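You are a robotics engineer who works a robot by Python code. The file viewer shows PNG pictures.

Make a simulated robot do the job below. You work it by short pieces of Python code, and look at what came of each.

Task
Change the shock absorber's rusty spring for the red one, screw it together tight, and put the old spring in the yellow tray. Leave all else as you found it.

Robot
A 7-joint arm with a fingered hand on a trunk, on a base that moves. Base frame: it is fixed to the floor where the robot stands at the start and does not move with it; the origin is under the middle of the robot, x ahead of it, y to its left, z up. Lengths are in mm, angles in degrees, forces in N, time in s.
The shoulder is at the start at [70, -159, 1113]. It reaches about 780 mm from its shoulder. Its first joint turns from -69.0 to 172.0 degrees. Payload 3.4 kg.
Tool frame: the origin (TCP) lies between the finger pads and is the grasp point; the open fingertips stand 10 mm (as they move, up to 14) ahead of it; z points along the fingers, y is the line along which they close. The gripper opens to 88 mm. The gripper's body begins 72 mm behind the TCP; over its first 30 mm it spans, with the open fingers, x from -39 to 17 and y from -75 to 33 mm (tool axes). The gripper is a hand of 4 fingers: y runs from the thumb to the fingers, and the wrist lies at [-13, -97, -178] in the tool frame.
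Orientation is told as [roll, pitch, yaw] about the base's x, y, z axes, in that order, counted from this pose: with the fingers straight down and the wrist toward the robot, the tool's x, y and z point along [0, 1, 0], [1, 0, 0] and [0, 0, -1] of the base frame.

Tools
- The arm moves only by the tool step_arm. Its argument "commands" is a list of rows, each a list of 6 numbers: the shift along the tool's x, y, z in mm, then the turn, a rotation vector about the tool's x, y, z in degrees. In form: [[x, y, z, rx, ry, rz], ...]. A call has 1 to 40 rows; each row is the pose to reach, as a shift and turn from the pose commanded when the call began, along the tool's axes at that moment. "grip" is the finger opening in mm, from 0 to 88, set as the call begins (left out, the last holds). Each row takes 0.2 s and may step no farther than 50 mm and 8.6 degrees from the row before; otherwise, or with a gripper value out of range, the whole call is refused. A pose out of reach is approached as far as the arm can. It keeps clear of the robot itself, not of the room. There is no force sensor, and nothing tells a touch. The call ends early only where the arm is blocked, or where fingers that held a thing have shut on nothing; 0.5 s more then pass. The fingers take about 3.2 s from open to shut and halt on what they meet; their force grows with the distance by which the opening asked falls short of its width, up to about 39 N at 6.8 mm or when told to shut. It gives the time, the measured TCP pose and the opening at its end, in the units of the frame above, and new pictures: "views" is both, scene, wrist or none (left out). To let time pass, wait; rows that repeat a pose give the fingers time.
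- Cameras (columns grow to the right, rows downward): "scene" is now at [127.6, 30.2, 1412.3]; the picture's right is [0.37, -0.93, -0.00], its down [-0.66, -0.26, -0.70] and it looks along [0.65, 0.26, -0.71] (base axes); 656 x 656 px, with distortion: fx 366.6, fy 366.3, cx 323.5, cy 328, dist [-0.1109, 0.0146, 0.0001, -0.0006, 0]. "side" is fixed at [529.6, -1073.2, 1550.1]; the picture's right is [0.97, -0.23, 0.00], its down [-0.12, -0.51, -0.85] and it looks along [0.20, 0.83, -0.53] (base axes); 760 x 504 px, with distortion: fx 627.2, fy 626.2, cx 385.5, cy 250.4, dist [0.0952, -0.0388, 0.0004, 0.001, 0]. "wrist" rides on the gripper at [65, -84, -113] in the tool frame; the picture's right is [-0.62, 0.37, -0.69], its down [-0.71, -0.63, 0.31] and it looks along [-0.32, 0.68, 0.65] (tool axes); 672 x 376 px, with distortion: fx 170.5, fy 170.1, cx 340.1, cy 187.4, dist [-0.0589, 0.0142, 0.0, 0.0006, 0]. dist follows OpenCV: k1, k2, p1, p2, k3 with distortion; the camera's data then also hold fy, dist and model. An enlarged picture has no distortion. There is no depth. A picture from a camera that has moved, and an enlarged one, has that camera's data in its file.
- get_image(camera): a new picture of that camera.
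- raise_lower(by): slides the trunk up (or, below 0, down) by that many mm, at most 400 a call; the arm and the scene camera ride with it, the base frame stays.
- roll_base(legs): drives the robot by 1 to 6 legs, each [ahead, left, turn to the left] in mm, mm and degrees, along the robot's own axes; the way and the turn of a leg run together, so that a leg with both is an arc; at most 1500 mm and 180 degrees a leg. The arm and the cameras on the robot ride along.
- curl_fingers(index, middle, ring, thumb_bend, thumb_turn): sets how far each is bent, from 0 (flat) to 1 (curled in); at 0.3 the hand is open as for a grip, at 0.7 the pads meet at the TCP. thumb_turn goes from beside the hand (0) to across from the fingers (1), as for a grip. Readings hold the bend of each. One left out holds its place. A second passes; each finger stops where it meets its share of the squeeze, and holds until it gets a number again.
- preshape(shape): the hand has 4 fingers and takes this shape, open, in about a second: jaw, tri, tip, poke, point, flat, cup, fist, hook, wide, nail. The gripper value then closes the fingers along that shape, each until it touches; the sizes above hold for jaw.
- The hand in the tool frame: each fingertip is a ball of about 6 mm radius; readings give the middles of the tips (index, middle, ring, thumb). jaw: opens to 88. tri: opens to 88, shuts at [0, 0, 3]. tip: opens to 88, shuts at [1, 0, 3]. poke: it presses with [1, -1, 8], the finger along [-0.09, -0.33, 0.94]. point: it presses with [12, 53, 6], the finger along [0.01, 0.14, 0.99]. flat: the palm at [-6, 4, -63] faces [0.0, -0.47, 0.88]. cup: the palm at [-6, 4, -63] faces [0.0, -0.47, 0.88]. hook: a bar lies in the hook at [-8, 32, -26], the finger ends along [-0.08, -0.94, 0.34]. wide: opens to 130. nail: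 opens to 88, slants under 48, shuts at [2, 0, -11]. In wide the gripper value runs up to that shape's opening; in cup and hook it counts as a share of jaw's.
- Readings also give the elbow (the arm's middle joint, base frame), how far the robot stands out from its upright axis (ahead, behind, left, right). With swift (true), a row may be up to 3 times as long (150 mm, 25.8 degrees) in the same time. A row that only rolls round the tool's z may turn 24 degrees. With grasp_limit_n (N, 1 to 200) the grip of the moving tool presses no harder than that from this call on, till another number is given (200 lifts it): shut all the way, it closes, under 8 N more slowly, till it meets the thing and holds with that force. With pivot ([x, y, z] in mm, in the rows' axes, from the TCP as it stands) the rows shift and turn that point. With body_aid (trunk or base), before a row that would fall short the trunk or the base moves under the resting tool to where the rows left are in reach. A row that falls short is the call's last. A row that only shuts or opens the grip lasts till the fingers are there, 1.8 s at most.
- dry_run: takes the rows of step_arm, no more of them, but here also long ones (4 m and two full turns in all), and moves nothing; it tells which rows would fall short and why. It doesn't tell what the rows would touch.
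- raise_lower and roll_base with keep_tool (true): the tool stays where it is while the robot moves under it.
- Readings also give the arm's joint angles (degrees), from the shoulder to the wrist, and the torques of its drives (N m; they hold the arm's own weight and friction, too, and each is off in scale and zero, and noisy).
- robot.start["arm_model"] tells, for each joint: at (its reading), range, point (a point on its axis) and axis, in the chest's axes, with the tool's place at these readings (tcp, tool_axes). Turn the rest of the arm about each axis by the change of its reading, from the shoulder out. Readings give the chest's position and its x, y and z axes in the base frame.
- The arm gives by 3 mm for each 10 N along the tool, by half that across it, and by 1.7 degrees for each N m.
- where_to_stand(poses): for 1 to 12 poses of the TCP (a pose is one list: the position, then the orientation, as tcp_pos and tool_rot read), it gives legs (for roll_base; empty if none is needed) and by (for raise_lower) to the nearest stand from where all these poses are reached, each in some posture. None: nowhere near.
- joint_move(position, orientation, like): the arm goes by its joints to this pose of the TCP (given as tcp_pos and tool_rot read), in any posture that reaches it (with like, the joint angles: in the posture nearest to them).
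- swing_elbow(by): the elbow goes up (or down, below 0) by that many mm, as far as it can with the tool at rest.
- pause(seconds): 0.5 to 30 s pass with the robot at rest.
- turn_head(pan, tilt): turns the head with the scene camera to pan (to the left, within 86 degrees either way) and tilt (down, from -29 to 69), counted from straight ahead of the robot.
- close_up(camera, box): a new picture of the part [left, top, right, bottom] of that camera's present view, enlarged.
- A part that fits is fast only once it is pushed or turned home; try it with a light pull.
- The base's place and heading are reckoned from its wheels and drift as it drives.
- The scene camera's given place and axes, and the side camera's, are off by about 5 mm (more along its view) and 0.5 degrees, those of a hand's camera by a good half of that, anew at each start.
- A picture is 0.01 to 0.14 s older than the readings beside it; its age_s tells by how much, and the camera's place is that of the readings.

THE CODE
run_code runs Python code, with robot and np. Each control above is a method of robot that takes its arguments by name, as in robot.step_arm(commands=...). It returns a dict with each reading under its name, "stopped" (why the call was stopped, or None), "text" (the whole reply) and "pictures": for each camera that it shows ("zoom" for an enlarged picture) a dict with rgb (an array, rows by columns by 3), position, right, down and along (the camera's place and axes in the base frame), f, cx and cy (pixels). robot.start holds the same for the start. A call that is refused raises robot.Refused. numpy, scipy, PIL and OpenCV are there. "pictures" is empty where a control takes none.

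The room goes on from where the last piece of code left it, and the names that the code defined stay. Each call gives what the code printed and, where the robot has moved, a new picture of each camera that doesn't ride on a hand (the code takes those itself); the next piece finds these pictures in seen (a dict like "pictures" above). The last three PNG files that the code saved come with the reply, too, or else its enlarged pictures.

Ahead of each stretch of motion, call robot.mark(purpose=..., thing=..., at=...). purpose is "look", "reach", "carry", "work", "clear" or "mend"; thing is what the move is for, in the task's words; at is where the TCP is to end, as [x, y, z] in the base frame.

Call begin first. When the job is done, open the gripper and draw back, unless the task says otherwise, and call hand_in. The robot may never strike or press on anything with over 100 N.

Request:
begin()

```text
The code runs in /workdir/runs/start0.
time: 0.0
tcp_pos: [386.1, 87.9, 1170.3]
tool_rot: [0.0, 0.1, 0.1]
width: 87.4
shape: jaw
bend: [0.3, 0.3, 0.3, 0.3, 0.97]
fingertips: [[5.1, 48.8, 2.4], [-9.2, 50.0, 2.9], [-22.3, 50.0, -0.1], [0.0, -50.4, 0.7]]
joint angles: [169.6, 7.7, 57.1, 103.9, -49.3, -61.7, 72.6]
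joint torques: [7.29, 2.52, 1.24, -5.73, -0.26, 0.14, 0.02]
elbow: [134.1, -174.7, 1386.4]
trunk travel left (down, up): [-735.0, 105.0]
robot x, y, heading: [0.5, 1.3, -0.1]
stands out: [450.0, 225.0, 222.0, 238.0]
chest position: [-0.5, -1.2, 1112.7]
chest axes: [[1.0, 0.0, -0.0001], [0.0, 1.0, 0.0005], [0.0001, -0.0005, 1.0]]
head pan, tilt: [21.7, 45.6]
at 0 s; pictures: scene, side
```

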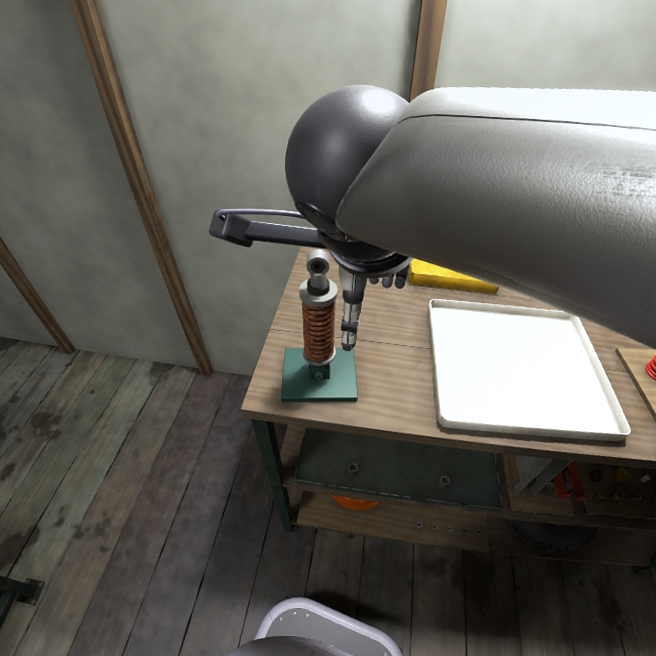

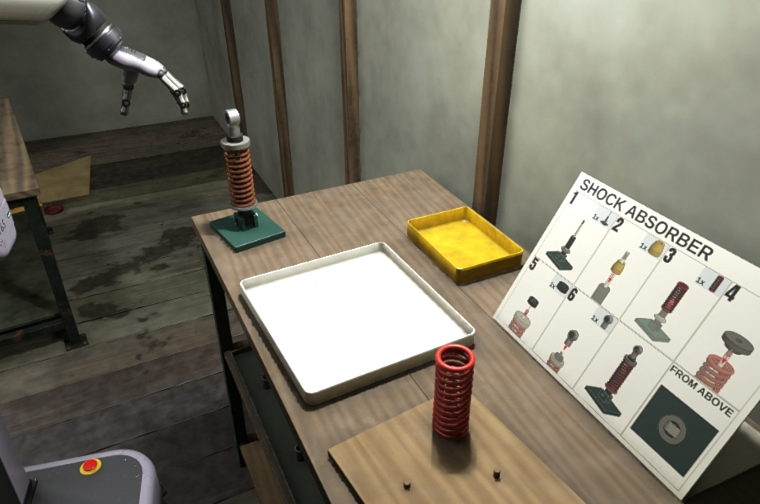

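```python
from PIL import Image
print(robot.start.keys())
print(robot.start['arm_model'])
def sv(p,name):
    Image.fromarray(np.asarray(p['rgb']).astype(np.uint8)).save(name)
r=robot.close_up(camera='side',box=[490,160,760,504]); print(r['text']); sv(r['pictures']['zoom'],'a.png')
r=robot.close_up(camera='side',box=[170,95,330,255]); sv(r['pictures']['zoom'],'b.png'); z_side=r['pictures']['zoom']
r=robot.close_up(camera='scene',box=[240,240,410,410]); sv(r['pictures']['zoom'],'c.png'); z_sc=r['pictures']['zoom']
print({k:v for k,v in z_sc.items() if k!='rgb'})
```

```text
dict_keys(['stopped', 'text', 'time', 'tcp_pos', 'tool_rot', 'width', 'shape', 'bend', 'fingertips', 'joint angles', 'joint torques', 'elbow', 'trunk travel left (down, up)', 'robot x, y, heading', 'stands out', 'chest position', 'chest axes', 'head pan, tilt', 'pictures', 'arm_model'])
{'at': [169.6, 7.74, 57.14, 103.86, -49.25, -61.7, 72.6], 'range': [[-66.0, 170.0], [-23.0, 147.0], [-147.0, 147.0], [2.0, 144.0], [-164.0, 164.0], [-115.0, 115.0], [-172.0, 172.0]], 'point': [[69.9, -91.6, 0.3], [69.9, -158.3, 0.4], [84.9, -169.5, 82.1], [135.7, -172.0, 273.4], [190.8, -91.5, 279.8], [289.2, 75.5, 235.9], [322.3, 75.6, 192.0]], 'axis': [[0.0, -1.0, 0.0005], [0.9836, -0.0001, -0.1805], [0.1788, -0.1342, 0.9747], [-0.813, 0.5377, 0.2232], [0.4951, 0.8403, -0.2209], [0.7628, -0.2987, 0.5735], [0.601, 0.0001, -0.7993]], 'slides': [False, False, False, False, False, False, False], 'tcp': [385.9, 88.1, 58.0], 'tool_axes': [[-0.0003, 1.0, -0.0002], [1.0, 0.0003, -0.001], [-0.001, -0.0002, -1.0]]}
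1.48 times; it has an f, cx and cy of its own
{'position': array([ 127.6,   30.2, 1412.3]), 'right': array([ 3.701e-01, -9.290e-01, -5.000e-04]), 'down': array([-0.664 , -0.2642, -0.6995]), 'along': array([ 0.6497,  0.2592, -0.7146]), 'f': 1395.1, 'cx': 322.0, 'cy': 339.6, 'age_s': 0.027}
at 0 s; pictures: a.png, b.png, c.png
```

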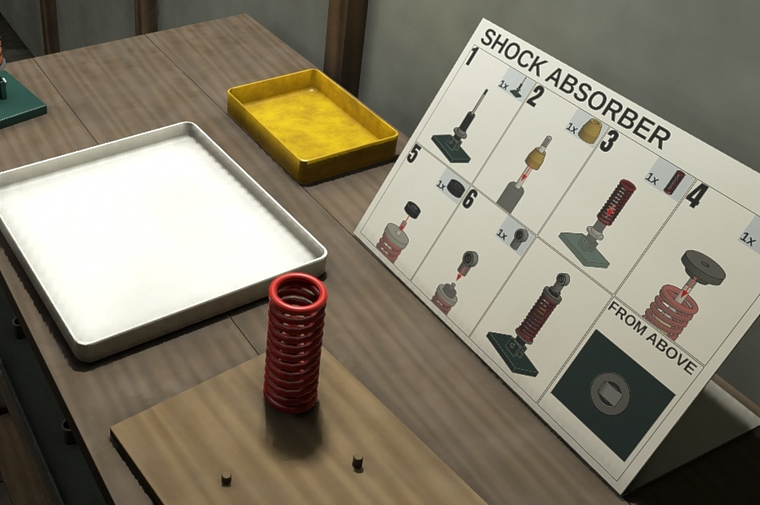

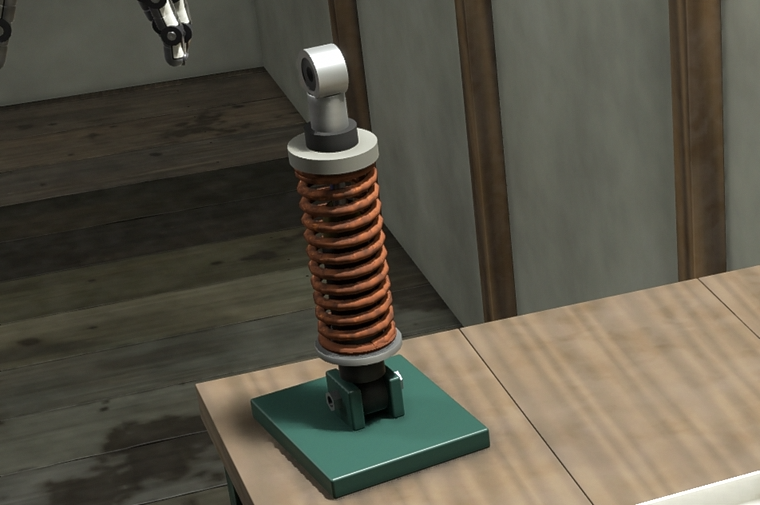

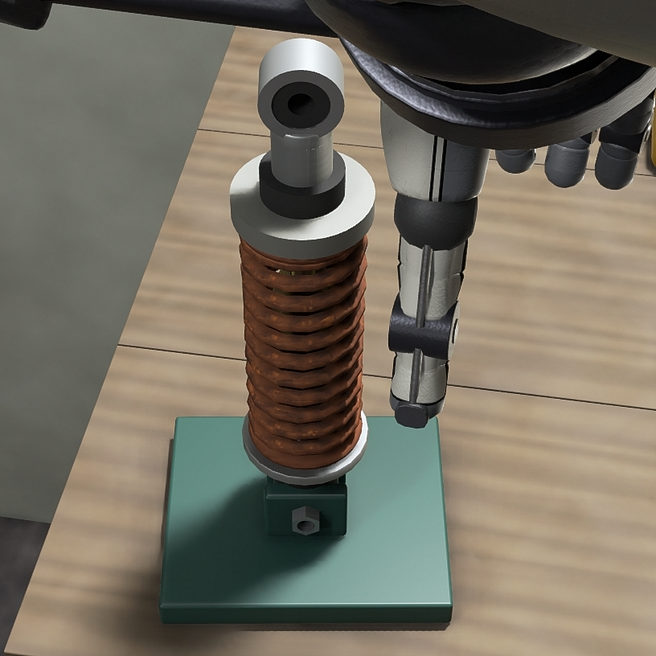

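```python
r=robot.close_up(camera='side',box=[495,250,645,370]); print(r['text']); sv(r['pictures']['zoom'],'a.png')
r=robot.close_up(camera='side',box=[630,250,760,420]); sv(r['pictures']['zoom'],'b.png')
r=robot.close_up(camera='side',box=[530,190,680,310]); sv(r['pictures']['zoom'],'c.png')
```

```text
4.23 times; it has an f, cx and cy of its own
at 0 s; pictures: a.png, b.png, c.png
```

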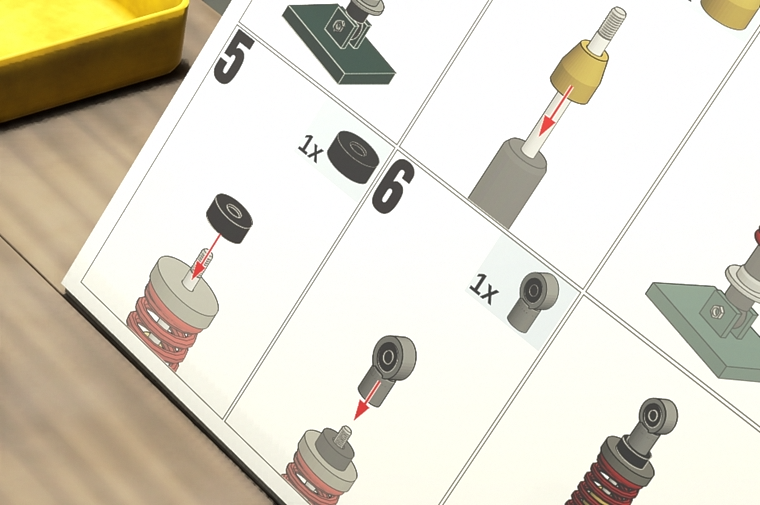

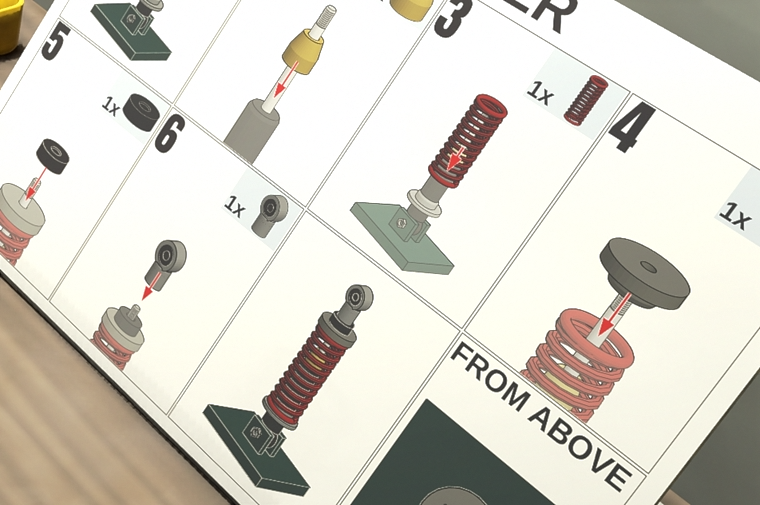

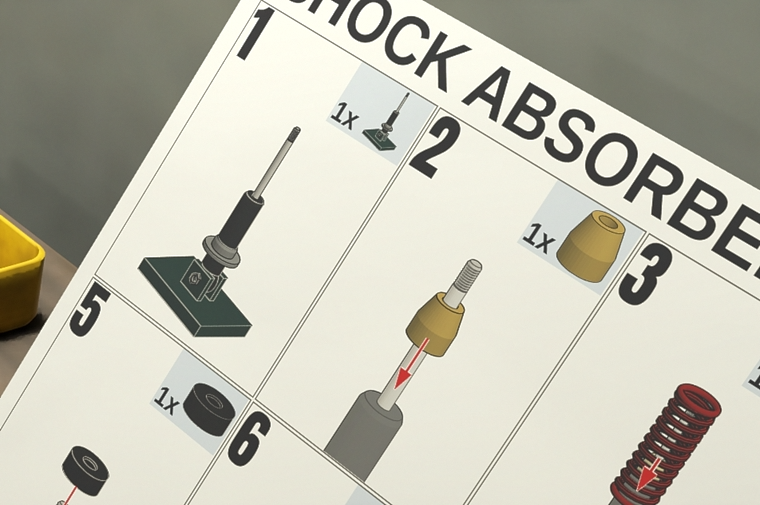

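```python
r=robot.close_up(camera='side',box=[190,100,280,160]); print(r['text']); sv(r['pictures']['zoom'],'a.png'); zt_side=r['pictures']['zoom']
r=robot.close_up(camera='scene',box=[280,240,360,320]); print(r['text']);sv(r['pictures']['zoom'],'b.png'); zt_sc=r['pictures']['zoom']
r=robot.get_image(camera='wrist'); sv(r['pictures']['wrist'],'c.png'); print(r['text']); print({k:v for k,v in r['pictures']['wrist'].items() if k!='rgb'})
```

```text
8.43 times; it has an f, cx and cy of its own
8.12 times; it has an f, cx and cy of its own
taken
{'position': array([ 303.2,  153. , 1283.3]), 'right': array([ 0.3683, -0.6208,  0.6921]), 'down': array([-0.6302, -0.714 , -0.3051]), 'along': array([ 0.6835, -0.3238, -0.6542]), 'f': 170.5, 'cx': 340.1, 'cy': 187.4, 'fy': 170.1, 'dist': array([-0.0589,  0.0142,  0.    ,  0.0006,  0.    ]), 'model': 'radial', 'age_s': 0.043}
at 0 s; pictures: a.png, b.png, c.png
```

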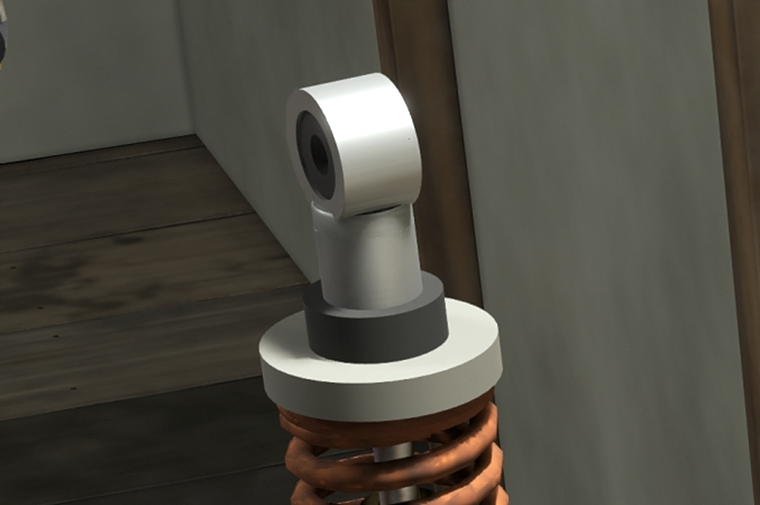

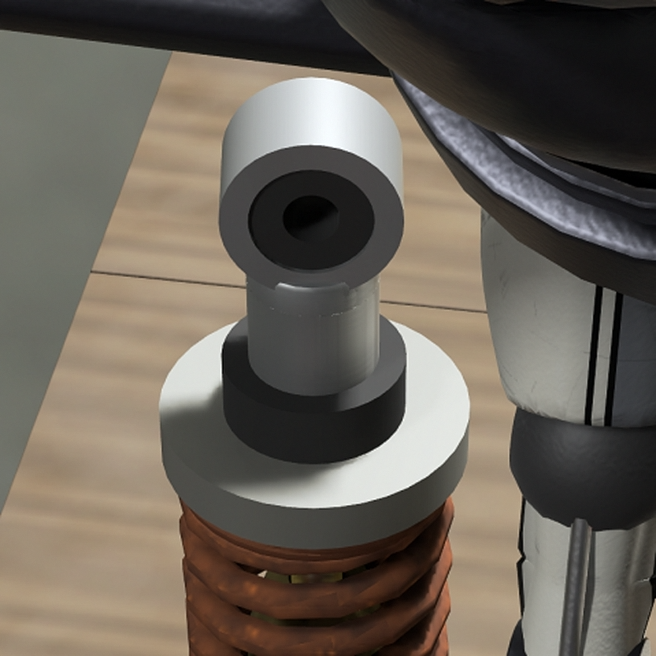

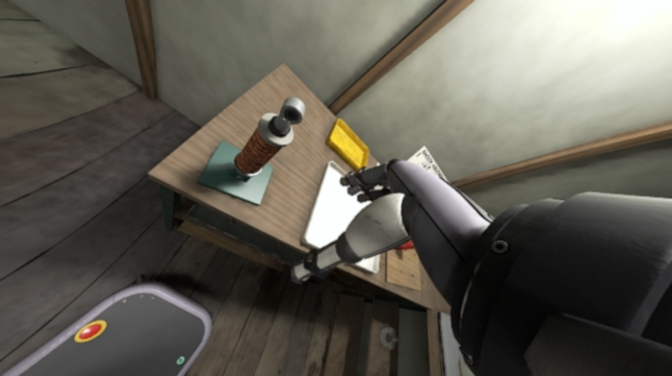

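```python
import cv2
from scipy.spatial.transform import Rotation as Rot
from scipy.optimize import least_squares
np.set_printoptions(precision=2,suppress=True)
def K(p): return np.array([[p['f'],0,p['cx']],[0,p.get('fy',p['f']),p['cy']],[0,0,1.]])
def D(p): return np.array(p['dist'],float) if p.get('dist') is not None else np.zeros(5)
def Rc(p): return np.array([p['right'],p['down'],p['along']],float)
def ray(p,uv):
    n=cv2.undistortPointsIter(np.array([[uv]],float),K(p),D(p),None,None,(3,100,1e-9))[0,0]
    d=Rc(p).T@np.array([n[0],n[1],1.]); return np.array(p['position'],float),d/np.linalg.norm(d)
def proj(p,X):
    X=np.atleast_2d(np.array(X,float)); c=(X-np.array(p['position']))@Rc(p).T
    return cv2.projectPoints(c,np.zeros(3),np.zeros(3),K(p),D(p))[0][:,0]
def tri(*obs):
    A=np.zeros((3,3));b=np.zeros(3);rs=[]
    for p,uv in obs:
        o,d=ray(p,uv);M=np.eye(3)-np.outer(d,d);A+=M;b+=M@o;rs.append((o,M))
    X=np.linalg.solve(A,b); return X,[round(float(np.linalg.norm(M@(X-o))),1) for o,M in rs]
def onz(p,uv,z):
    o,d=ray(p,uv);return o+d*(z-o[2])/d[2]
S0=robot.start['pictures']; w0=r['pictures']['wrist']
print({k:v for k,v in S0['side'].items() if k!='rgb'})
print('eye face centre',tri((zt_side,(319,154)),(zt_sc,(311,218))))
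print('seat top centre',tri((zt_side,(379,339)),(zt_sc,(315,409))))
print('base corners top')
for a,b in [((333,483),(160,607)),((489,431),(452,605)),((251,399),(160,607)),((333,483),(452,605)),((489,431),(440,418))]:
    print(tri((z_side,a),(z_sc,b)))
print('table corner',tri((z_side,(196,383)),(z_sc,(5,652))))
for a,b in [((241,284),(441,421)),((381,244),(432,300)),((307,398),(628,433)),((474,331),(577,313))]:
    print('white',tri((S0['side'],a),(S0['scene'],b)))
r=robot.close_up(camera='wrist',box=[190,85,330,215]); sv(r['pictures']['zoom'],'a.png'); zw=r['pictures']['zoom']
r=robot.close_up(camera='side',box=[395,330,535,460]); sv(r['pictures']['zoom'],'b.png'); zr=r['pictures']['zoom']
r=robot.close_up(camera='scene',box=[536,300,656,420]); sv(r['pictures']['zoom'],'c.png'); zr2=r['pictures']['zoom']
```

```text
{'position': array([  529.6, -1073.2,  1550.1]), 'right': array([ 0.97, -0.23,  0.  ]), 'down': array([-0.12, -0.51, -0.85]), 'along': array([ 0.2 ,  0.83, -0.53]), 'f': 627.2, 'cx': 385.5, 'cy': 250.4, 'fy': 626.2, 'dist': array([ 0.1 , -0.04,  0.  ,  0.  ,  0.  ]), 'model': 'radial', 'age_s': 0.13}
eye face centre (array([ 509.  ,  190.41, 1109.03]), [2.0, 2.0])
seat top centre (array([ 517.35,  193.66, 1059.66]), [2.1, 2.1])
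base corners top
(array([487.78, 268.89, 761.69]), [6.9, 6.9])
(array([561.14, 129.88, 832.72]), [45.3, 45.3])
(array([437.98, 235.55, 856.5 ]), [3.4, 3.4])
(array([491.  , 109.21, 853.66]), [3.8, 3.8])
(array([599.22, 151.17, 855.43]), [3.1, 3.1])
table corner (array([396.61, 296.95, 842.41]), [3.6, 3.6])
white (array([494.94, -39.96, 859.7 ]), [1.8, 1.8])
white (array([788.49,  30.21, 869.4 ]), [4.1, 4.1])
white (array([ 581.36, -368.34,  859.96]), [5.1, 5.1])
white (array([ 873.75, -293.45,  872.23]), [2.0, 2.0])
at 0 s; pictures: a.png, b.png, c.png
```

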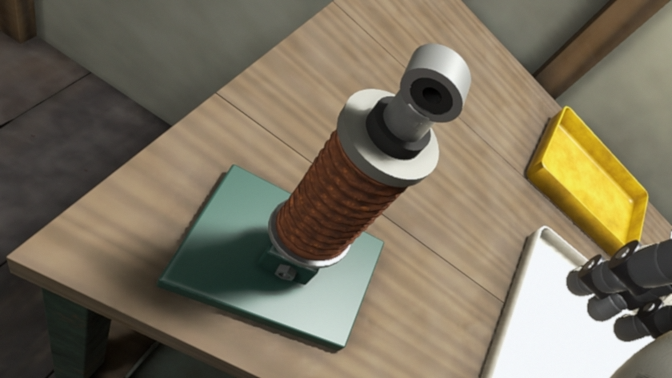

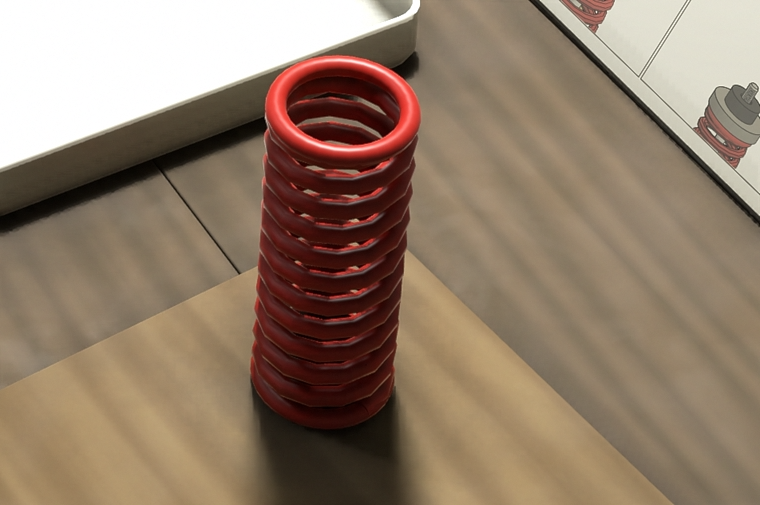

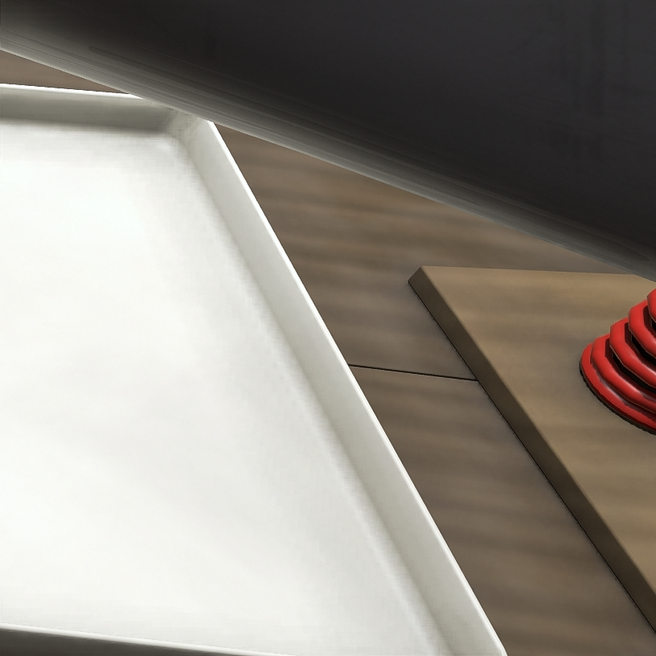

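```python
print('eye face', tri((zt_side,(319,154)),(zt_sc,(311,218)),(zw,(432,97))))
print('seat', tri((zt_side,(379,339)),(zt_sc,(315,409)),(zw,(388,134))))
print('plate FL',tri((z_side,(251,399)),(z_sc,(160,607)),(zw,(159,281))))
print('plate FR',tri((z_side,(333,483)),(z_sc,(452,605)),(zw,(345,345))))
print('plate BR',tri((z_side,(489,431)),(z_sc,(440,418)),(zw,(382,241))))
print('plate BL',tri((z_sc,(176,418)),(zw,(233,165))))
print('table',tri((z_side,(196,383)),(z_sc,(5,652)),(zw,(7,259))))
print('red bottom',tri((zr,(323,381)),(zr2,(650,380))))
for uv in [(407,221),(467,207),(523,250),(459,269)]: print('yellow',onz(S0['side'],uv,875))
print('yellow',tri((S0['side'],(467,207)),(zw,(566,107))),tri((S0['side'],(407,221)),(zw,(535,167))))
for uv in [(329,447),(407,489),(497,478)]: print('board',onz(S0['side'],uv,855))
print('estop',tri((S0['side'],(90,465)),(w0,(89,330))))
for uv in [(295,600),(256,636),(400,652),(350,618)]: print('base',onz(S0['scene'],uv,300))
AM=robot.start['arm_model']
q_at=np.array(AM['at']);P_=np.array(AM['point']);A_=np.array(AM['axis']);A_/=np.linalg.norm(A_,axis=1)[:,None];RNG=np.array(AM['range'])
def fk(q,full=False):
    R=np.eye(3);t=np.zeros(3);ps=[];ax=[]
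    for i in range(7):
        ps.append(R@P_[i]+t);ax.append(R@A_[i])
        Ri=cv2.Rodrigues(A_[i]*np.radians(q[i]-q_at[i]))[0]
        t=t+R@(P_[i]-Ri@P_[i]);R=R@Ri
    p=R@np.array(AM['tcp'])+t;Rt=R@np.array(AM['tool_axes']).T
    return (p,Rt,np.array(ps),np.array(ax)) if full else (p,Rt)
R0=np.array([[0,1,0],[1,0,0],[0,0,-1.]]).T
def RR(rpy): return Rot.from_euler('xyz',rpy,degrees=True).as_matrix()@R0
def rpy(R): return Rot.from_matrix(R@R0.T).as_euler('xyz',degrees=True)
print(fk(q_at))
print(robot.where_to_stand(poses=[[518,193,1109,0,0,15],[518,193,1109,0,0,105],[518,193,1240,0,0,15],[720,-480,985,0,0,-30],[900,0,975,0,0,15],[600,-100,860,0,0,15]])['text'])
```

```text
eye face (array([ 508.97,  191.56, 1108.34]), [1.8, 2.5, 1.1])
seat (array([ 517.19,  196.62, 1057.9 ]), [1.5, 3.8, 2.9])
plate FL (array([437.12, 236.21, 855.96]), [2.7, 4.2, 1.9])
plate FR (array([491.43, 109.97, 853.25]), [4.2, 3.5, 0.9])
plate BR (array([599.95, 154.65, 853.28]), [3.4, 4.3, 3.0])
plate BL (array([534.95, 275.29, 875.02]), [2.2, 2.2])
table (array([395.3, 297.6, 842. ]), [2.7, 4.8, 2.6])
red bottom (array([ 775.2 , -467.56,  850.68]), [3.8, 3.8])
yellow [861.34  97.51 875.  ]
yellow [1012.73  128.95  875.  ]
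yellow [1058.81  -76.09  875.  ]
yellow [ 909.04 -112.61  875.  ]
yellow (array([1013.88,  129.55,  877.08]), [2.5, 2.5]) (array([861.08,  99.82, 872.05]), [1.8, 1.8])
board [ 595.09 -467.41  855.  ]
board [ 682.48 -558.16  855.  ]
board [ 802.13 -568.81  855.  ]
estop (array([ 69.93, 156.78, 245.96]), [4.3, 4.3])
base [208.3  140.88 300.  ]
base [ 98.28 196.23 300.  ]
base [ 194.96 -140.71  300.  ]
base [221.93  -3.3  300.  ]
(array([385.9,  88.1,  58. ]), array([[-0.,  1., -0.],
       [ 1.,  0., -0.],
       [-0., -0., -1.]]))
legs: [[225.0, -75.0, 0.0], [0.0, 0.0, 15.0]]
by: 100.0
at 0 s; pictures: scene, side
```

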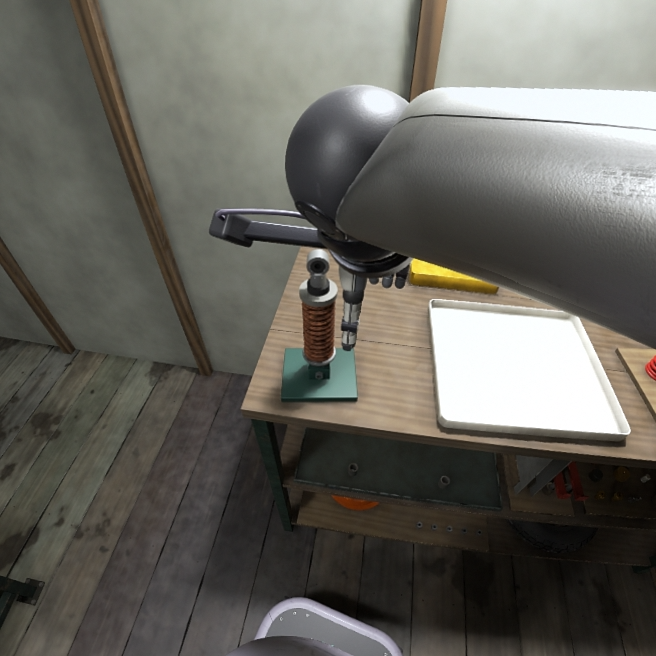

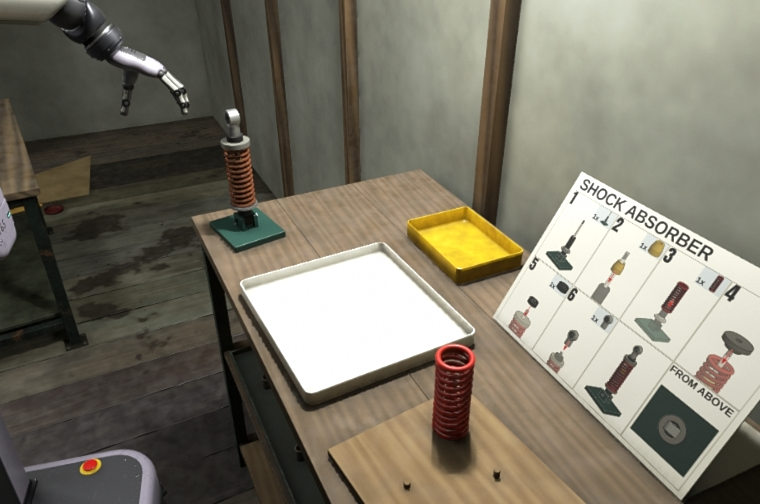

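```python
def ik(p,R,q0,it=60,null=0.0):
    q=np.array(q0,float)
    mid=RNG.mean(1);hw=(RNG[:,1]-RNG[:,0])/2
    for k in range(it):
        pc,Rc_,ps,ax=fk(q,True)
        e=np.r_[(p-pc)/200,cv2.Rodrigues(R@Rc_.T)[0].ravel()]
        if np.linalg.norm(e)<2e-3 and (null==0 or k>8): return q,True
        J=np.vstack([np.cross(ax,pc-ps).T/200,ax.T])
        free=np.ones(7,bool)
        for _ in range(3):
            Jf=J*free
            Ji=Jf.T@np.linalg.inv(Jf@Jf.T+1e-3*np.eye(6))
            dq=Ji@e
            if null and k<8: dq+=(np.eye(7)-Ji@Jf)@(-null*((q-mid)/hw)**3*free)
            bad=((q<=RNG[:,0]+1e-6)&(dq<0))|((q>=RNG[:,1]-1e-6)&(dq>0))
            if not bad.any(): break
            free&=~bad
        m=np.abs(dq).max()
        if m>0.3: dq*=0.3/m
        q=np.clip(q+np.degrees(dq),RNG[:,0],RNG[:,1])
    return q,False
def toch(st,p,R):
    Rz=Rot.from_euler('z',st[2],degrees=True).as_matrix()
    return Rz.T@(np.array(p,float)-np.array([st[0],st[1],st[3]])),Rz.T@R
def sweep(st,p,y0=20,verbose=False):
    q0,ok=ik(*toch(st,p,RR([0,0,y0])),q_at,null=0.1)
    out=[]
    for s in (-1,1):
        q=q0;y=y0
        while abs(y-y0)<260:
            q2,ok=ik(*toch(st,p,RR([0,0,y+s*10])),q,it=30,null=0.02)
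            if not ok or np.abs(q2-q).max()>45: break
            q=q2;y+=s*10
            if verbose and (y-y0)%30==0: print(y,q.round(0),fk(q,True)[2][3].round(0))
        out.append(y)
    return out
qq=q_at.copy();qq[3]=2
for e in (2,10,20,30): qq[3]=e;ps=fk(qq,True)[2];print(e,np.linalg.norm(ps[5]-ps[1]))
for st in [(0,0,0,1215),(190,-30,15,1215),(200,-75,15,1215),(200,-75,15,1113),(175,50,15,1215),(160,100,15,1215),(170,-50,35,1215),(170,0,0,1215)]:
    sh=np.array([st[0],st[1],st[3]])+Rot.from_euler('z',st[2],degrees=True).apply(P_[1])
    print(st,sh.round(0),sweep(st,[518,194,1109]),[round(np.hypot(*(np.array(t)-sh[:2]))) for t in [(518,194),(925,-20),(775,-468)]])
sweep((190,-30,15,1215),[518,194,1109],verbose=True)
print(np.array(AM['tool_axes'])@(P_[5]-AM['tcp']))
```

```text
2 572.8559422320715
10 574.748739705482
20 573.1791501994991
30 567.2494079313999
(0, 0, 0, 1215) [  70. -158. 1215.] [-30, 110] [570, 866, 770]
(190, -30, 15, 1215) [ 298. -165. 1215.] [-80, 260] [421, 643, 565]
(200, -75, 15, 1215) [ 308. -210. 1215.] [-50, 210] [455, 645, 533]
(200, -75, 15, 1113) [ 308. -210. 1113.] [-50, 190] [455, 645, 533]
(175, 50, 15, 1215) [ 283.  -85. 1215.] [-110, 270] [364, 645, 623]
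(160, 100, 15, 1215) [ 268.  -35. 1215.] [-130, 270] [339, 657, 666]
(170, -50, 35, 1215) [ 318. -140. 1215.] [-110, 270] [389, 619, 563]
(170, 0, 0, 1215) [ 240. -158. 1215.] [-50, 200] [449, 699, 618]
-10 [155. -14.  59. 106. -61. -63. 120.] [195. -67. 235.]
-40 [149. -21.  58.  92. -49. -81. 136.] [212. -36. 210.]
-70 [138. -23.  58.  77. -42. -99. 157.] [247. -27. 175.]
50 [148.   7.  57. 121. -87. -33.  79.] [ 231. -170.  231.]
80 [132.  20.  64. 117. -75. -32.  29.] [ 280. -230.  173.]
110 [113.  24.  78. 107. -58. -47. -21.] [ 318. -246.  101.]
140 [104.  18.  86.  93. -46. -67. -56.] [ 337. -216.   67.]
170 [102.   7.  87.  78. -41. -88. -85.] [ 345. -165.   59.]
200 [ 104.   -4.   85.   66.  -41. -106. -111.] [ 340. -111.   63.]
230 [ 110.  -13.   77.   60.  -42. -115. -141.] [322. -68.  85.]
260 [ 118.  -18.   70.   65.  -47. -115. -170.] [302. -48. 114.]
[ -12.61  -96.88 -177.8 ]
at 0 s; pictures: none, as the robot has not moved
```

```python
robot.mark(purpose='reach',thing="shock absorber's top eye",at=[540,175,1265])
r=robot.raise_lower(by=95); print(r['tcp_pos'],r['stopped'])
r=robot.roll_base(legs=[[187,-35,15]]); print(r['text'])
r=robot.turn_head(pan=-15,tilt=50); print(r['text'])
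last=r
w1=robot.get_image(camera='wrist')['pictures']['wrist']; sv(w1,'a.png')
```

```text
[386.1, 86.1, 1264.4] None
time: 4.1
tcp_pos: [539.0, 177.2, 1264.5]
tool_rot: [0.1, 0.0, 15.4]
width: 87.5
shape: jaw
bend: [0.3, 0.3, 0.3, 0.3, 0.97]
fingertips: [[5.1, 48.8, 2.4], [-9.2, 50.0, 2.9], [-22.3, 50.0, -0.1], [0.0, -50.4, 0.7]]
joint angles: [169.5, 7.7, 57.2, 103.8, -49.3, -61.8, 72.7]
joint torques: [7.6, 2.46, 1.18, -5.58, -0.28, 0.14, 0.03]
elbow: [369.0, -138.3, 1480.4]
trunk travel left (down, up): [-830.0, 10.0]
robot x, y, heading: [187.8, -8.7, 15.2]
stands out: [450.0, 258.0, 264.0, 253.0]
chest position: [189.3, -9.0, 1207.7]
chest axes: [[0.9647, 0.2634, 0.0004], [-0.2634, 0.9647, 0.0005], [-0.0002, -0.0005, 1.0]]
head pan, tilt: [21.7, 45.6]
time: 5.5
tcp_pos: [538.5, 176.7, 1265.0]
tool_rot: [0.1, 0.0, 15.4]
width: 87.5
shape: jaw
bend: [0.3, 0.3, 0.3, 0.3, 0.97]
fingertips: [[5.1, 48.8, 2.4], [-9.2, 50.0, 2.9], [-22.3, 50.0, -0.1], [0.0, -50.4, 0.7]]
joint angles: [169.5, 7.8, 57.2, 103.8, -49.3, -61.8, 72.7]
joint torques: [7.36, 2.44, 1.21, -5.74, -0.26, 0.13, 0.04]
elbow: [369.0, -138.3, 1480.4]
trunk travel left (down, up): [-830.0, 10.0]
robot x, y, heading: [187.9, -8.7, 15.2]
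stands out: [450.0, 258.0, 264.0, 253.0]
chest position: [190.6, -9.5, 1207.6]
chest axes: [[0.9647, 0.2634, -0.0001], [-0.2634, 0.9647, 0.0005], [0.0002, -0.0004, 1.0]]
head pan, tilt: [-15.0, 49.9]
at 6 s; pictures: scene, side, a.png
```

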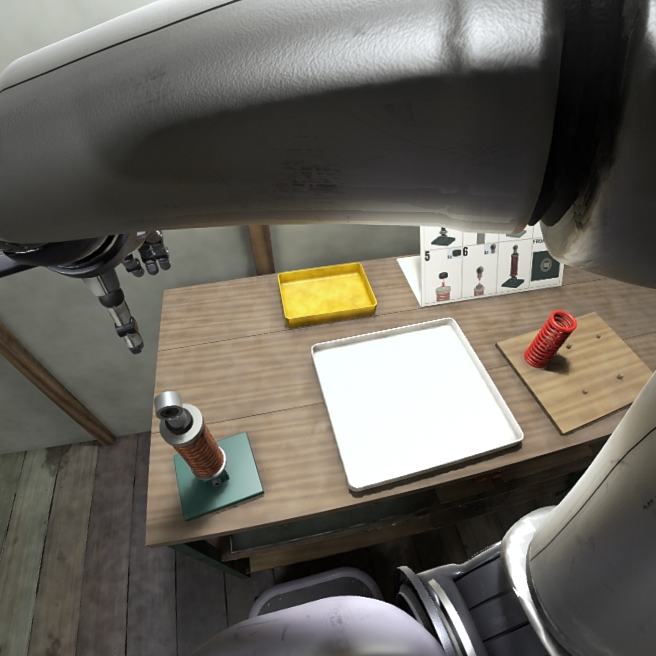

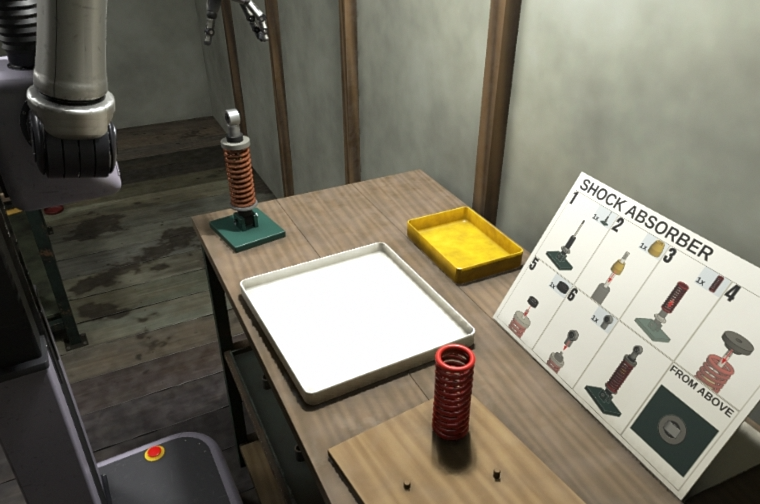

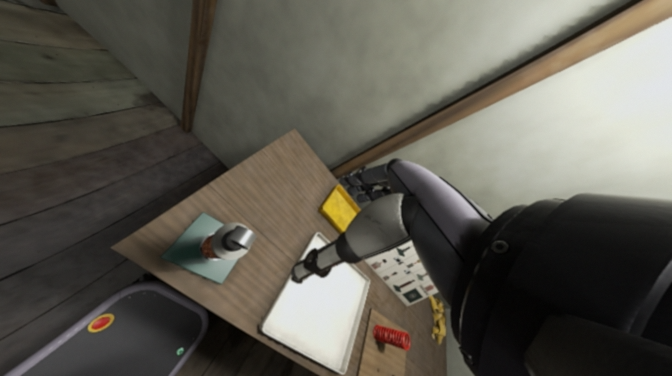

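```python
def zoom(cam,X,half,ref=None):
    p=ref or robot.get_image(camera=cam)['pictures'][cam]
    u,v=proj(p,X)[0];H,W=p['rgb'].shape[:2]
    hw=half*W/H
    l=int(round(np.clip(u-hw,0,W-2*hw)));t=int(round(np.clip(v-half,0,H-2*half)))
    return robot.close_up(camera=cam,box=[l,t,min(W,int(l+2*hw)),min(H,int(t+2*half))])['pictures']['zoom']
z1s=zoom('scene',[518,194,1085],40); sv(z1s,'a.png')
z1w=zoom('wrist',[518,194,1085],30); sv(z1w,'b.png')
z1d=zoom('side',[538,176,1275],35); sv(z1d,'c.png')
for z in (z1s,z1w,z1d): print({k:np.round(v,4).tolist() for k,v in z.items() if k!='rgb'})
def tips(r): return np.array(r['tcp_pos'])+np.array(r['fingertips'])@RR(r['tool_rot']).T
print(proj(z1d,tips(last)))
```

```text
{'position': [317.7, 4.2, 1501.2], 'right': [0.005, -1.0, -0.0004], 'down': [-0.7656, -0.0035, -0.6433], 'along': [0.6433, 0.0035, -0.7656], 'f': 2749.9, 'cx': 1494.9, 'cy': -380.5, 'age_s': 0.031}
{'position': [441.2, 218.7, 1379.4], 'right': [0.5195, -0.502, 0.6915], 'down': [-0.4198, -0.8548, -0.3051], 'along': [0.7442, -0.1318, -0.6548], 'f': 996.6, 'cx': 942.9, 'cy': -126.9, 'age_s': 0.046}
{'position': [529.6, -1073.2, 1550.1], 'right': [0.9721, -0.2348, 0.0], 'down': [-0.1235, -0.5112, -0.8506], 'along': [0.1997, 0.8268, -0.5259], 'f': 4581.2, 'cx': 1488.5, 'cy': 1804.3, 'age_s': 0.1}
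[[562.62 251.27]
 [585.45 264.14]
 [601.32 262.95]
 [194.78 293.51]]
at 6 s; pictures: a.png, b.png, c.png
```

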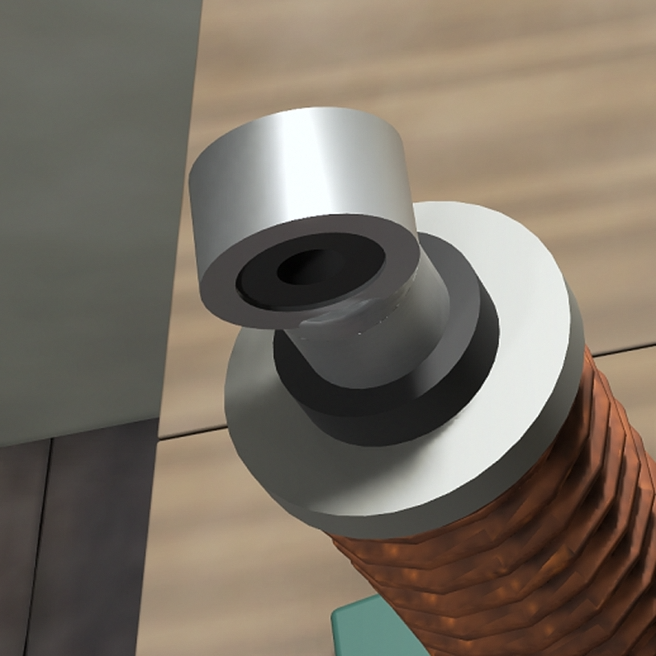

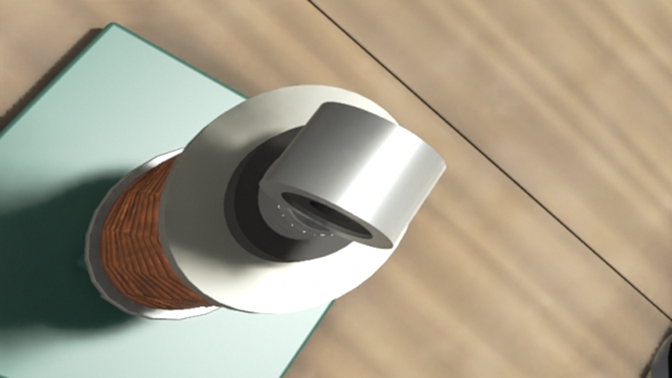

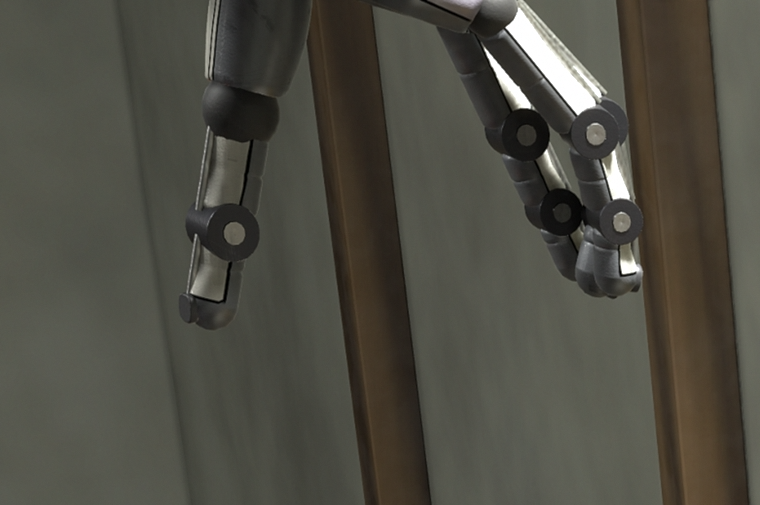

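```python
T=tips(last)
z1st=zoom('scene',T.mean(0),65); sv(z1st,'a.png'); print(proj(z1st,T))
z1wt=zoom('wrist',(T[1]+T[3])/2,62); sv(z1wt,'b.png'); print(proj(z1wt,T))
z1sp=zoom('scene',[500,194,853],75); sv(z1sp,'c.png')
```

```text
[[294.34 271.77]
 [365.95 258.28]
 [424.68 237.09]
 [281.45 626.59]]
[[372.38  66.19]
 [395.21  91.39]
 [420.95 112.84]
 [246.36 336.04]]
at 6 s; pictures: a.png, b.png, c.png
```

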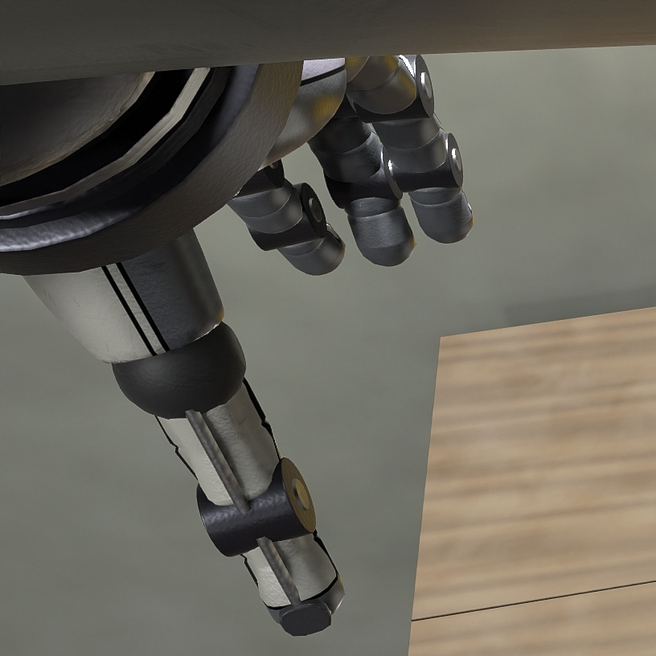

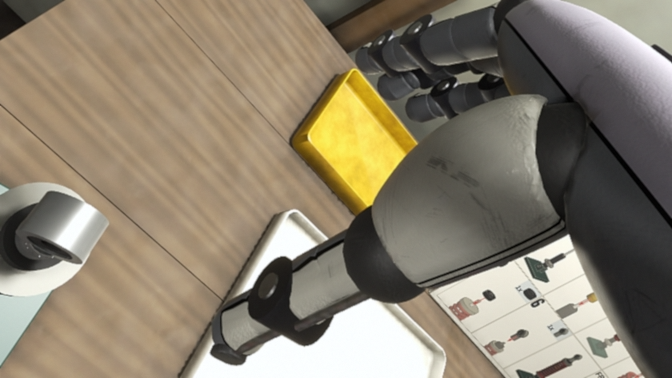

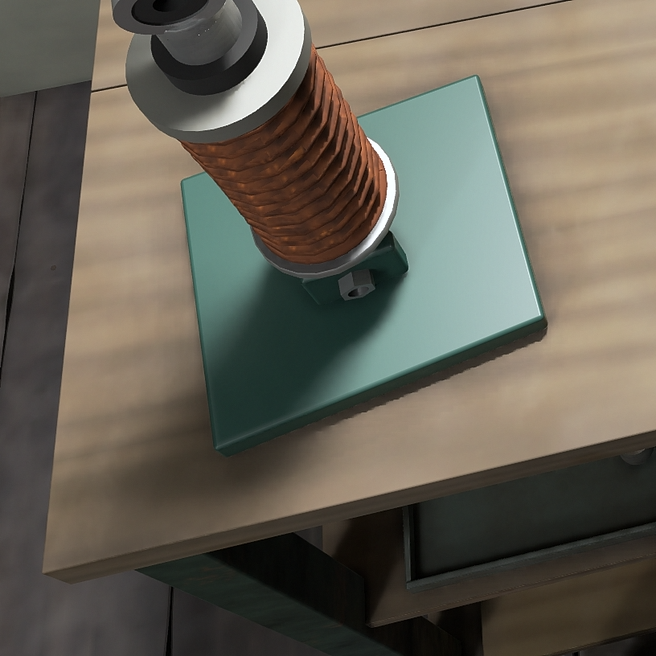

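```python
z1wp=zoom('wrist',[500,215,853],48); sv(z1wp,'a.png')
z1sr=zoom('scene',[775,-468,920],45); sv(z1sr,'b.png')
z1sy=robot.close_up(camera='scene',box=[270,250,530,510])['pictures']['zoom']; sv(z1sy,'c.png')
```

```text
at 6 s; pictures: a.png, b.png, c.png
```

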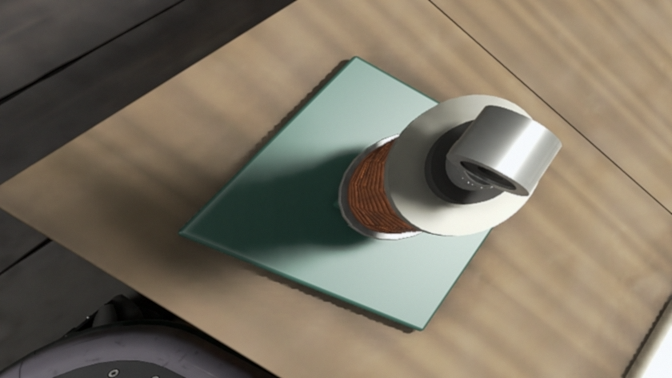

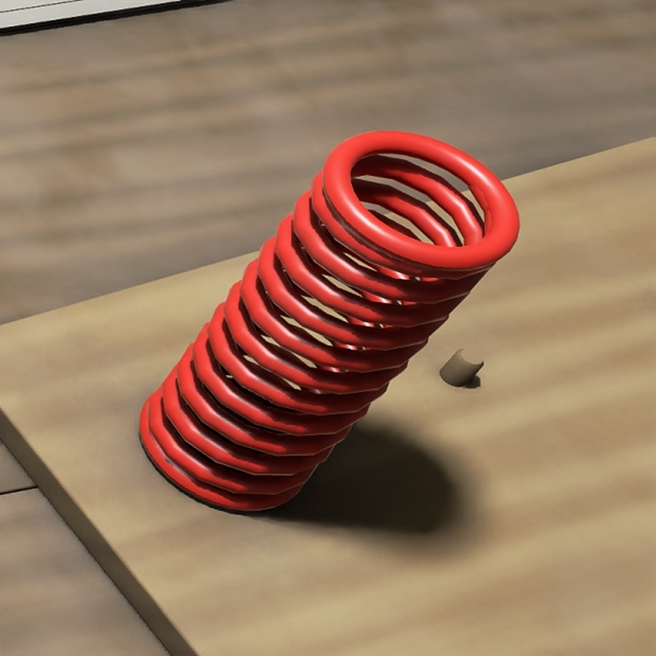

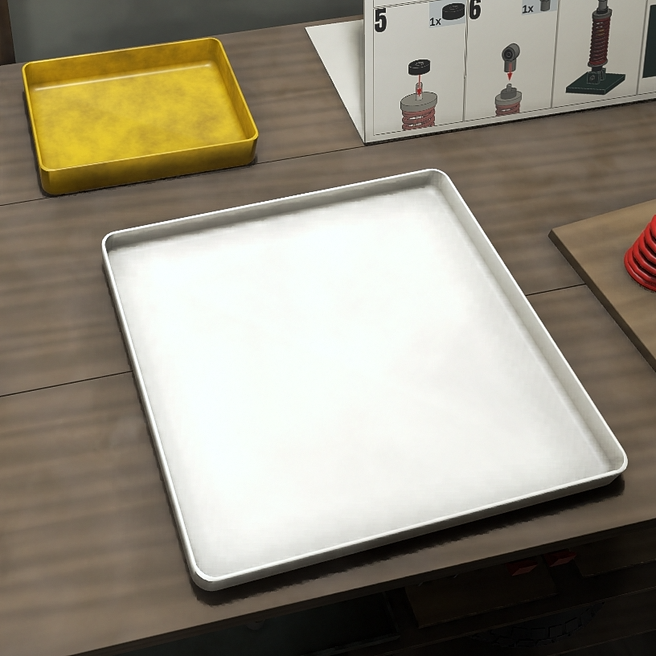

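```python
def corr(p,x,odo=None):
    q=dict(p);R=Rc(p).T
    U,_,Vt=np.linalg.svd(R);R=U@Vt
    pos=np.array(p['position'])+R@x[:3];R=R@Rot.from_rotvec(np.radians(x[3:6])).as_matrix()
    if odo is not None:
        Rz=Rot.from_euler('z',odo[2],degrees=True).as_matrix();pos=Rz@pos+[odo[0],odo[1],0];R=Rz@R
    q['position']=pos;q['right'],q['down'],q['along']=R.T
    return q
# (pic, cam, old?, uv)
OBS={
'eye':[(zt_side,2,0,(319,154)),(zt_sc,0,1,(311,218)),(zw,1,1,(432,97)),(z1s,0,0,(310,271)),(z1w,1,0,(329,214))],
'seat':[(zt_side,2,0,(379,339)),(zt_sc,0,1,(315,407)),(zw,1,1,(388,134)),(z1s,0,0,(398,357)),(z1w,1,0,(290,198))],
'FL':[(z_side,2,0,(251,399)),(z_sc,0,1,(160,607)),(zw,1,1,(159,281)),(z1sp,0,0,(215,448)),(z1wp,1,0,(180,233))],
'FR':[(z_side,2,0,(333,484)),(z_sc,0,1,(452,605)),(zw,1,1,(345,345)),(z1sp,0,0,(546,319)),(z1wp,1,0,(423,329))],
'BR':[(z_side,2,0,(489,431)),(z_sc,0,1,(440,418)),(zw,1,1,(382,241)),(z1sp,0,0,(478,74))],
'BL':[(z_sc,0,1,(176,418)),(zw,1,1,(233,165)),(z1sp,0,0,(181,180)),(z1wp,1,0,(354,57))],
'T1':[(z_side,2,0,(196,383)),(z_sc,0,1,(5,652)),(zw,1,1,(7,259)),(z1sp,0,0,(43,572))],
'T2':[(z1st,0,0,(441,337)),(S0['side'],2,0,(421,170)),(w1,1,0,(294,129)),(w0,1,1,(283,63))],
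'red':[(zr,2,0,(343,107)),(z1sr,0,0,(421,199))],
'board':[(zr,2,0,(408,250)),(zr2,0,1,(421,267)),(z1sy,0,0,(552,229))],
}
T0=tips(robot.start);T1=tips(last)
KN=[(z1st,0,0,uv,T1[i]) for i,uv in enumerate([(318,249),(387,239),(447,217),(303,597)])]
KN+=[(z1d,2,0,(215,308),T1[3]),(z1d,2,0,(620,276),T1[2])]
KN+=[(z_sc,0,0,uv,T0[i]) for i,uv in enumerate([(514,152),(565,167),(615,169),(418,398)])]
KN+=[(z1wt,1,0,uv,T1[i]) for i,uv in enumerate([(368,62),(392,86),(419,108),(237,335)])]
def BA():
    names=list(OBS)
    def res(x):
        out=list(x[0:3]/5)+list(x[3:6]/.5)+list(x[6:9]/3)+list(x[9:12]/.3)+list(x[12:15]/6)+list(x[15:18]/.6)+list(x[18:20]/4)+[x[20]/.4]
        for j,n in enumerate(names):
            X=x[21+3*j:24+3*j]
            for p,c,o,uv in OBS[n]:
                q=corr(p,x[6*c:6*c+6],x[18:21] if o else None)
                d=np.linalg.norm(X-q['position']);s=np.hypot(1.2,0.7*p['f']/d)
                out+=list((proj(q,X)[0]-uv)/s)
        for p,c,o,uv,X in KN:
            q=corr(p,x[6*c:6*c+6]);d=np.linalg.norm(X-q['position']);s=np.hypot(2,0.7*p['f']/d)
            out+=list((proj(q,X)[0]-uv)/s)
        G={n:x[21+3*j:24+3*j] for j,n in enumerate(names)}
        zs=np.array([G[n][2] for n in ('FL','FR','BR','BL')]);out+=list((zs-zs.mean())/.5)+[(G['T1'][2]-G['T2'][2])/.5]
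        out+=list((np.mean([G[n][:2] for n in ('FL','FR','BR','BL')],0)-G['seat'][:2])/.7)
        return np.array(out)
    x0=np.r_[np.zeros(21),np.concatenate([tri(*[(p,uv) for p,c,o,uv in OBS[n]])[0] for n in names])]
    s=least_squares(res,x0,loss='soft_l1')
    sd=np.sqrt(np.diag(np.linalg.inv(s.jac.T@s.jac)))
    print('cost',s.cost,len(s.fun),np.abs(s.fun).max());print(s.x[:18].reshape(3,6),s.x[18:21])
    for j,n in enumerate(names): print(n,s.x[21+3*j:24+3*j],sd[21+3*j:24+3*j])
    return s.x
XB=BA()
CI={'scene':0,'wrist':1,'side':2}
def C(p,cam,old=False): c=CI[cam];return corr(p,XB[6*c:6*c+6],XB[18:21] if old else None)
```

```text
cost 23.5306045713771 138 2.496046141449262
[[ 3.92  1.41 -8.49 -0.35 -0.51 -0.68]
 [ 2.36  0.47  0.11 -0.33 -0.22 -0.11]
 [-0.36 -3.88 -2.71 -0.02 -0.09 -0.3 ]] [-1.81  1.   -0.18]
eye [ 504.2   189.79 1110.05] [0.71 0.7  1.05]
seat [ 512.23  193.77 1060.25] [0.81 0.89 1.31]
FL [432.15 234.5  855.43] [1.07 1.2  2.18]
FR [485.51 106.89 855.16] [1.15 1.11 2.16]
BR [594.34 152.19 855.27] [1.4  1.31 2.15]
BL [540.6  280.23 855.35] [1.33 1.5  2.18]
T1 [389.83 296.11 841.15] [1.2  1.72 2.91]
T2 [984.93 434.89 841.1 ] [3.92 3.65 2.95]
red [ 771.96 -466.47  985.42] [2.3  2.38 2.31]
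board [ 832.15 -398.3   838.92] [2.69 2.54 2.73]
at 6 s; pictures: none, as the robot has not moved
```

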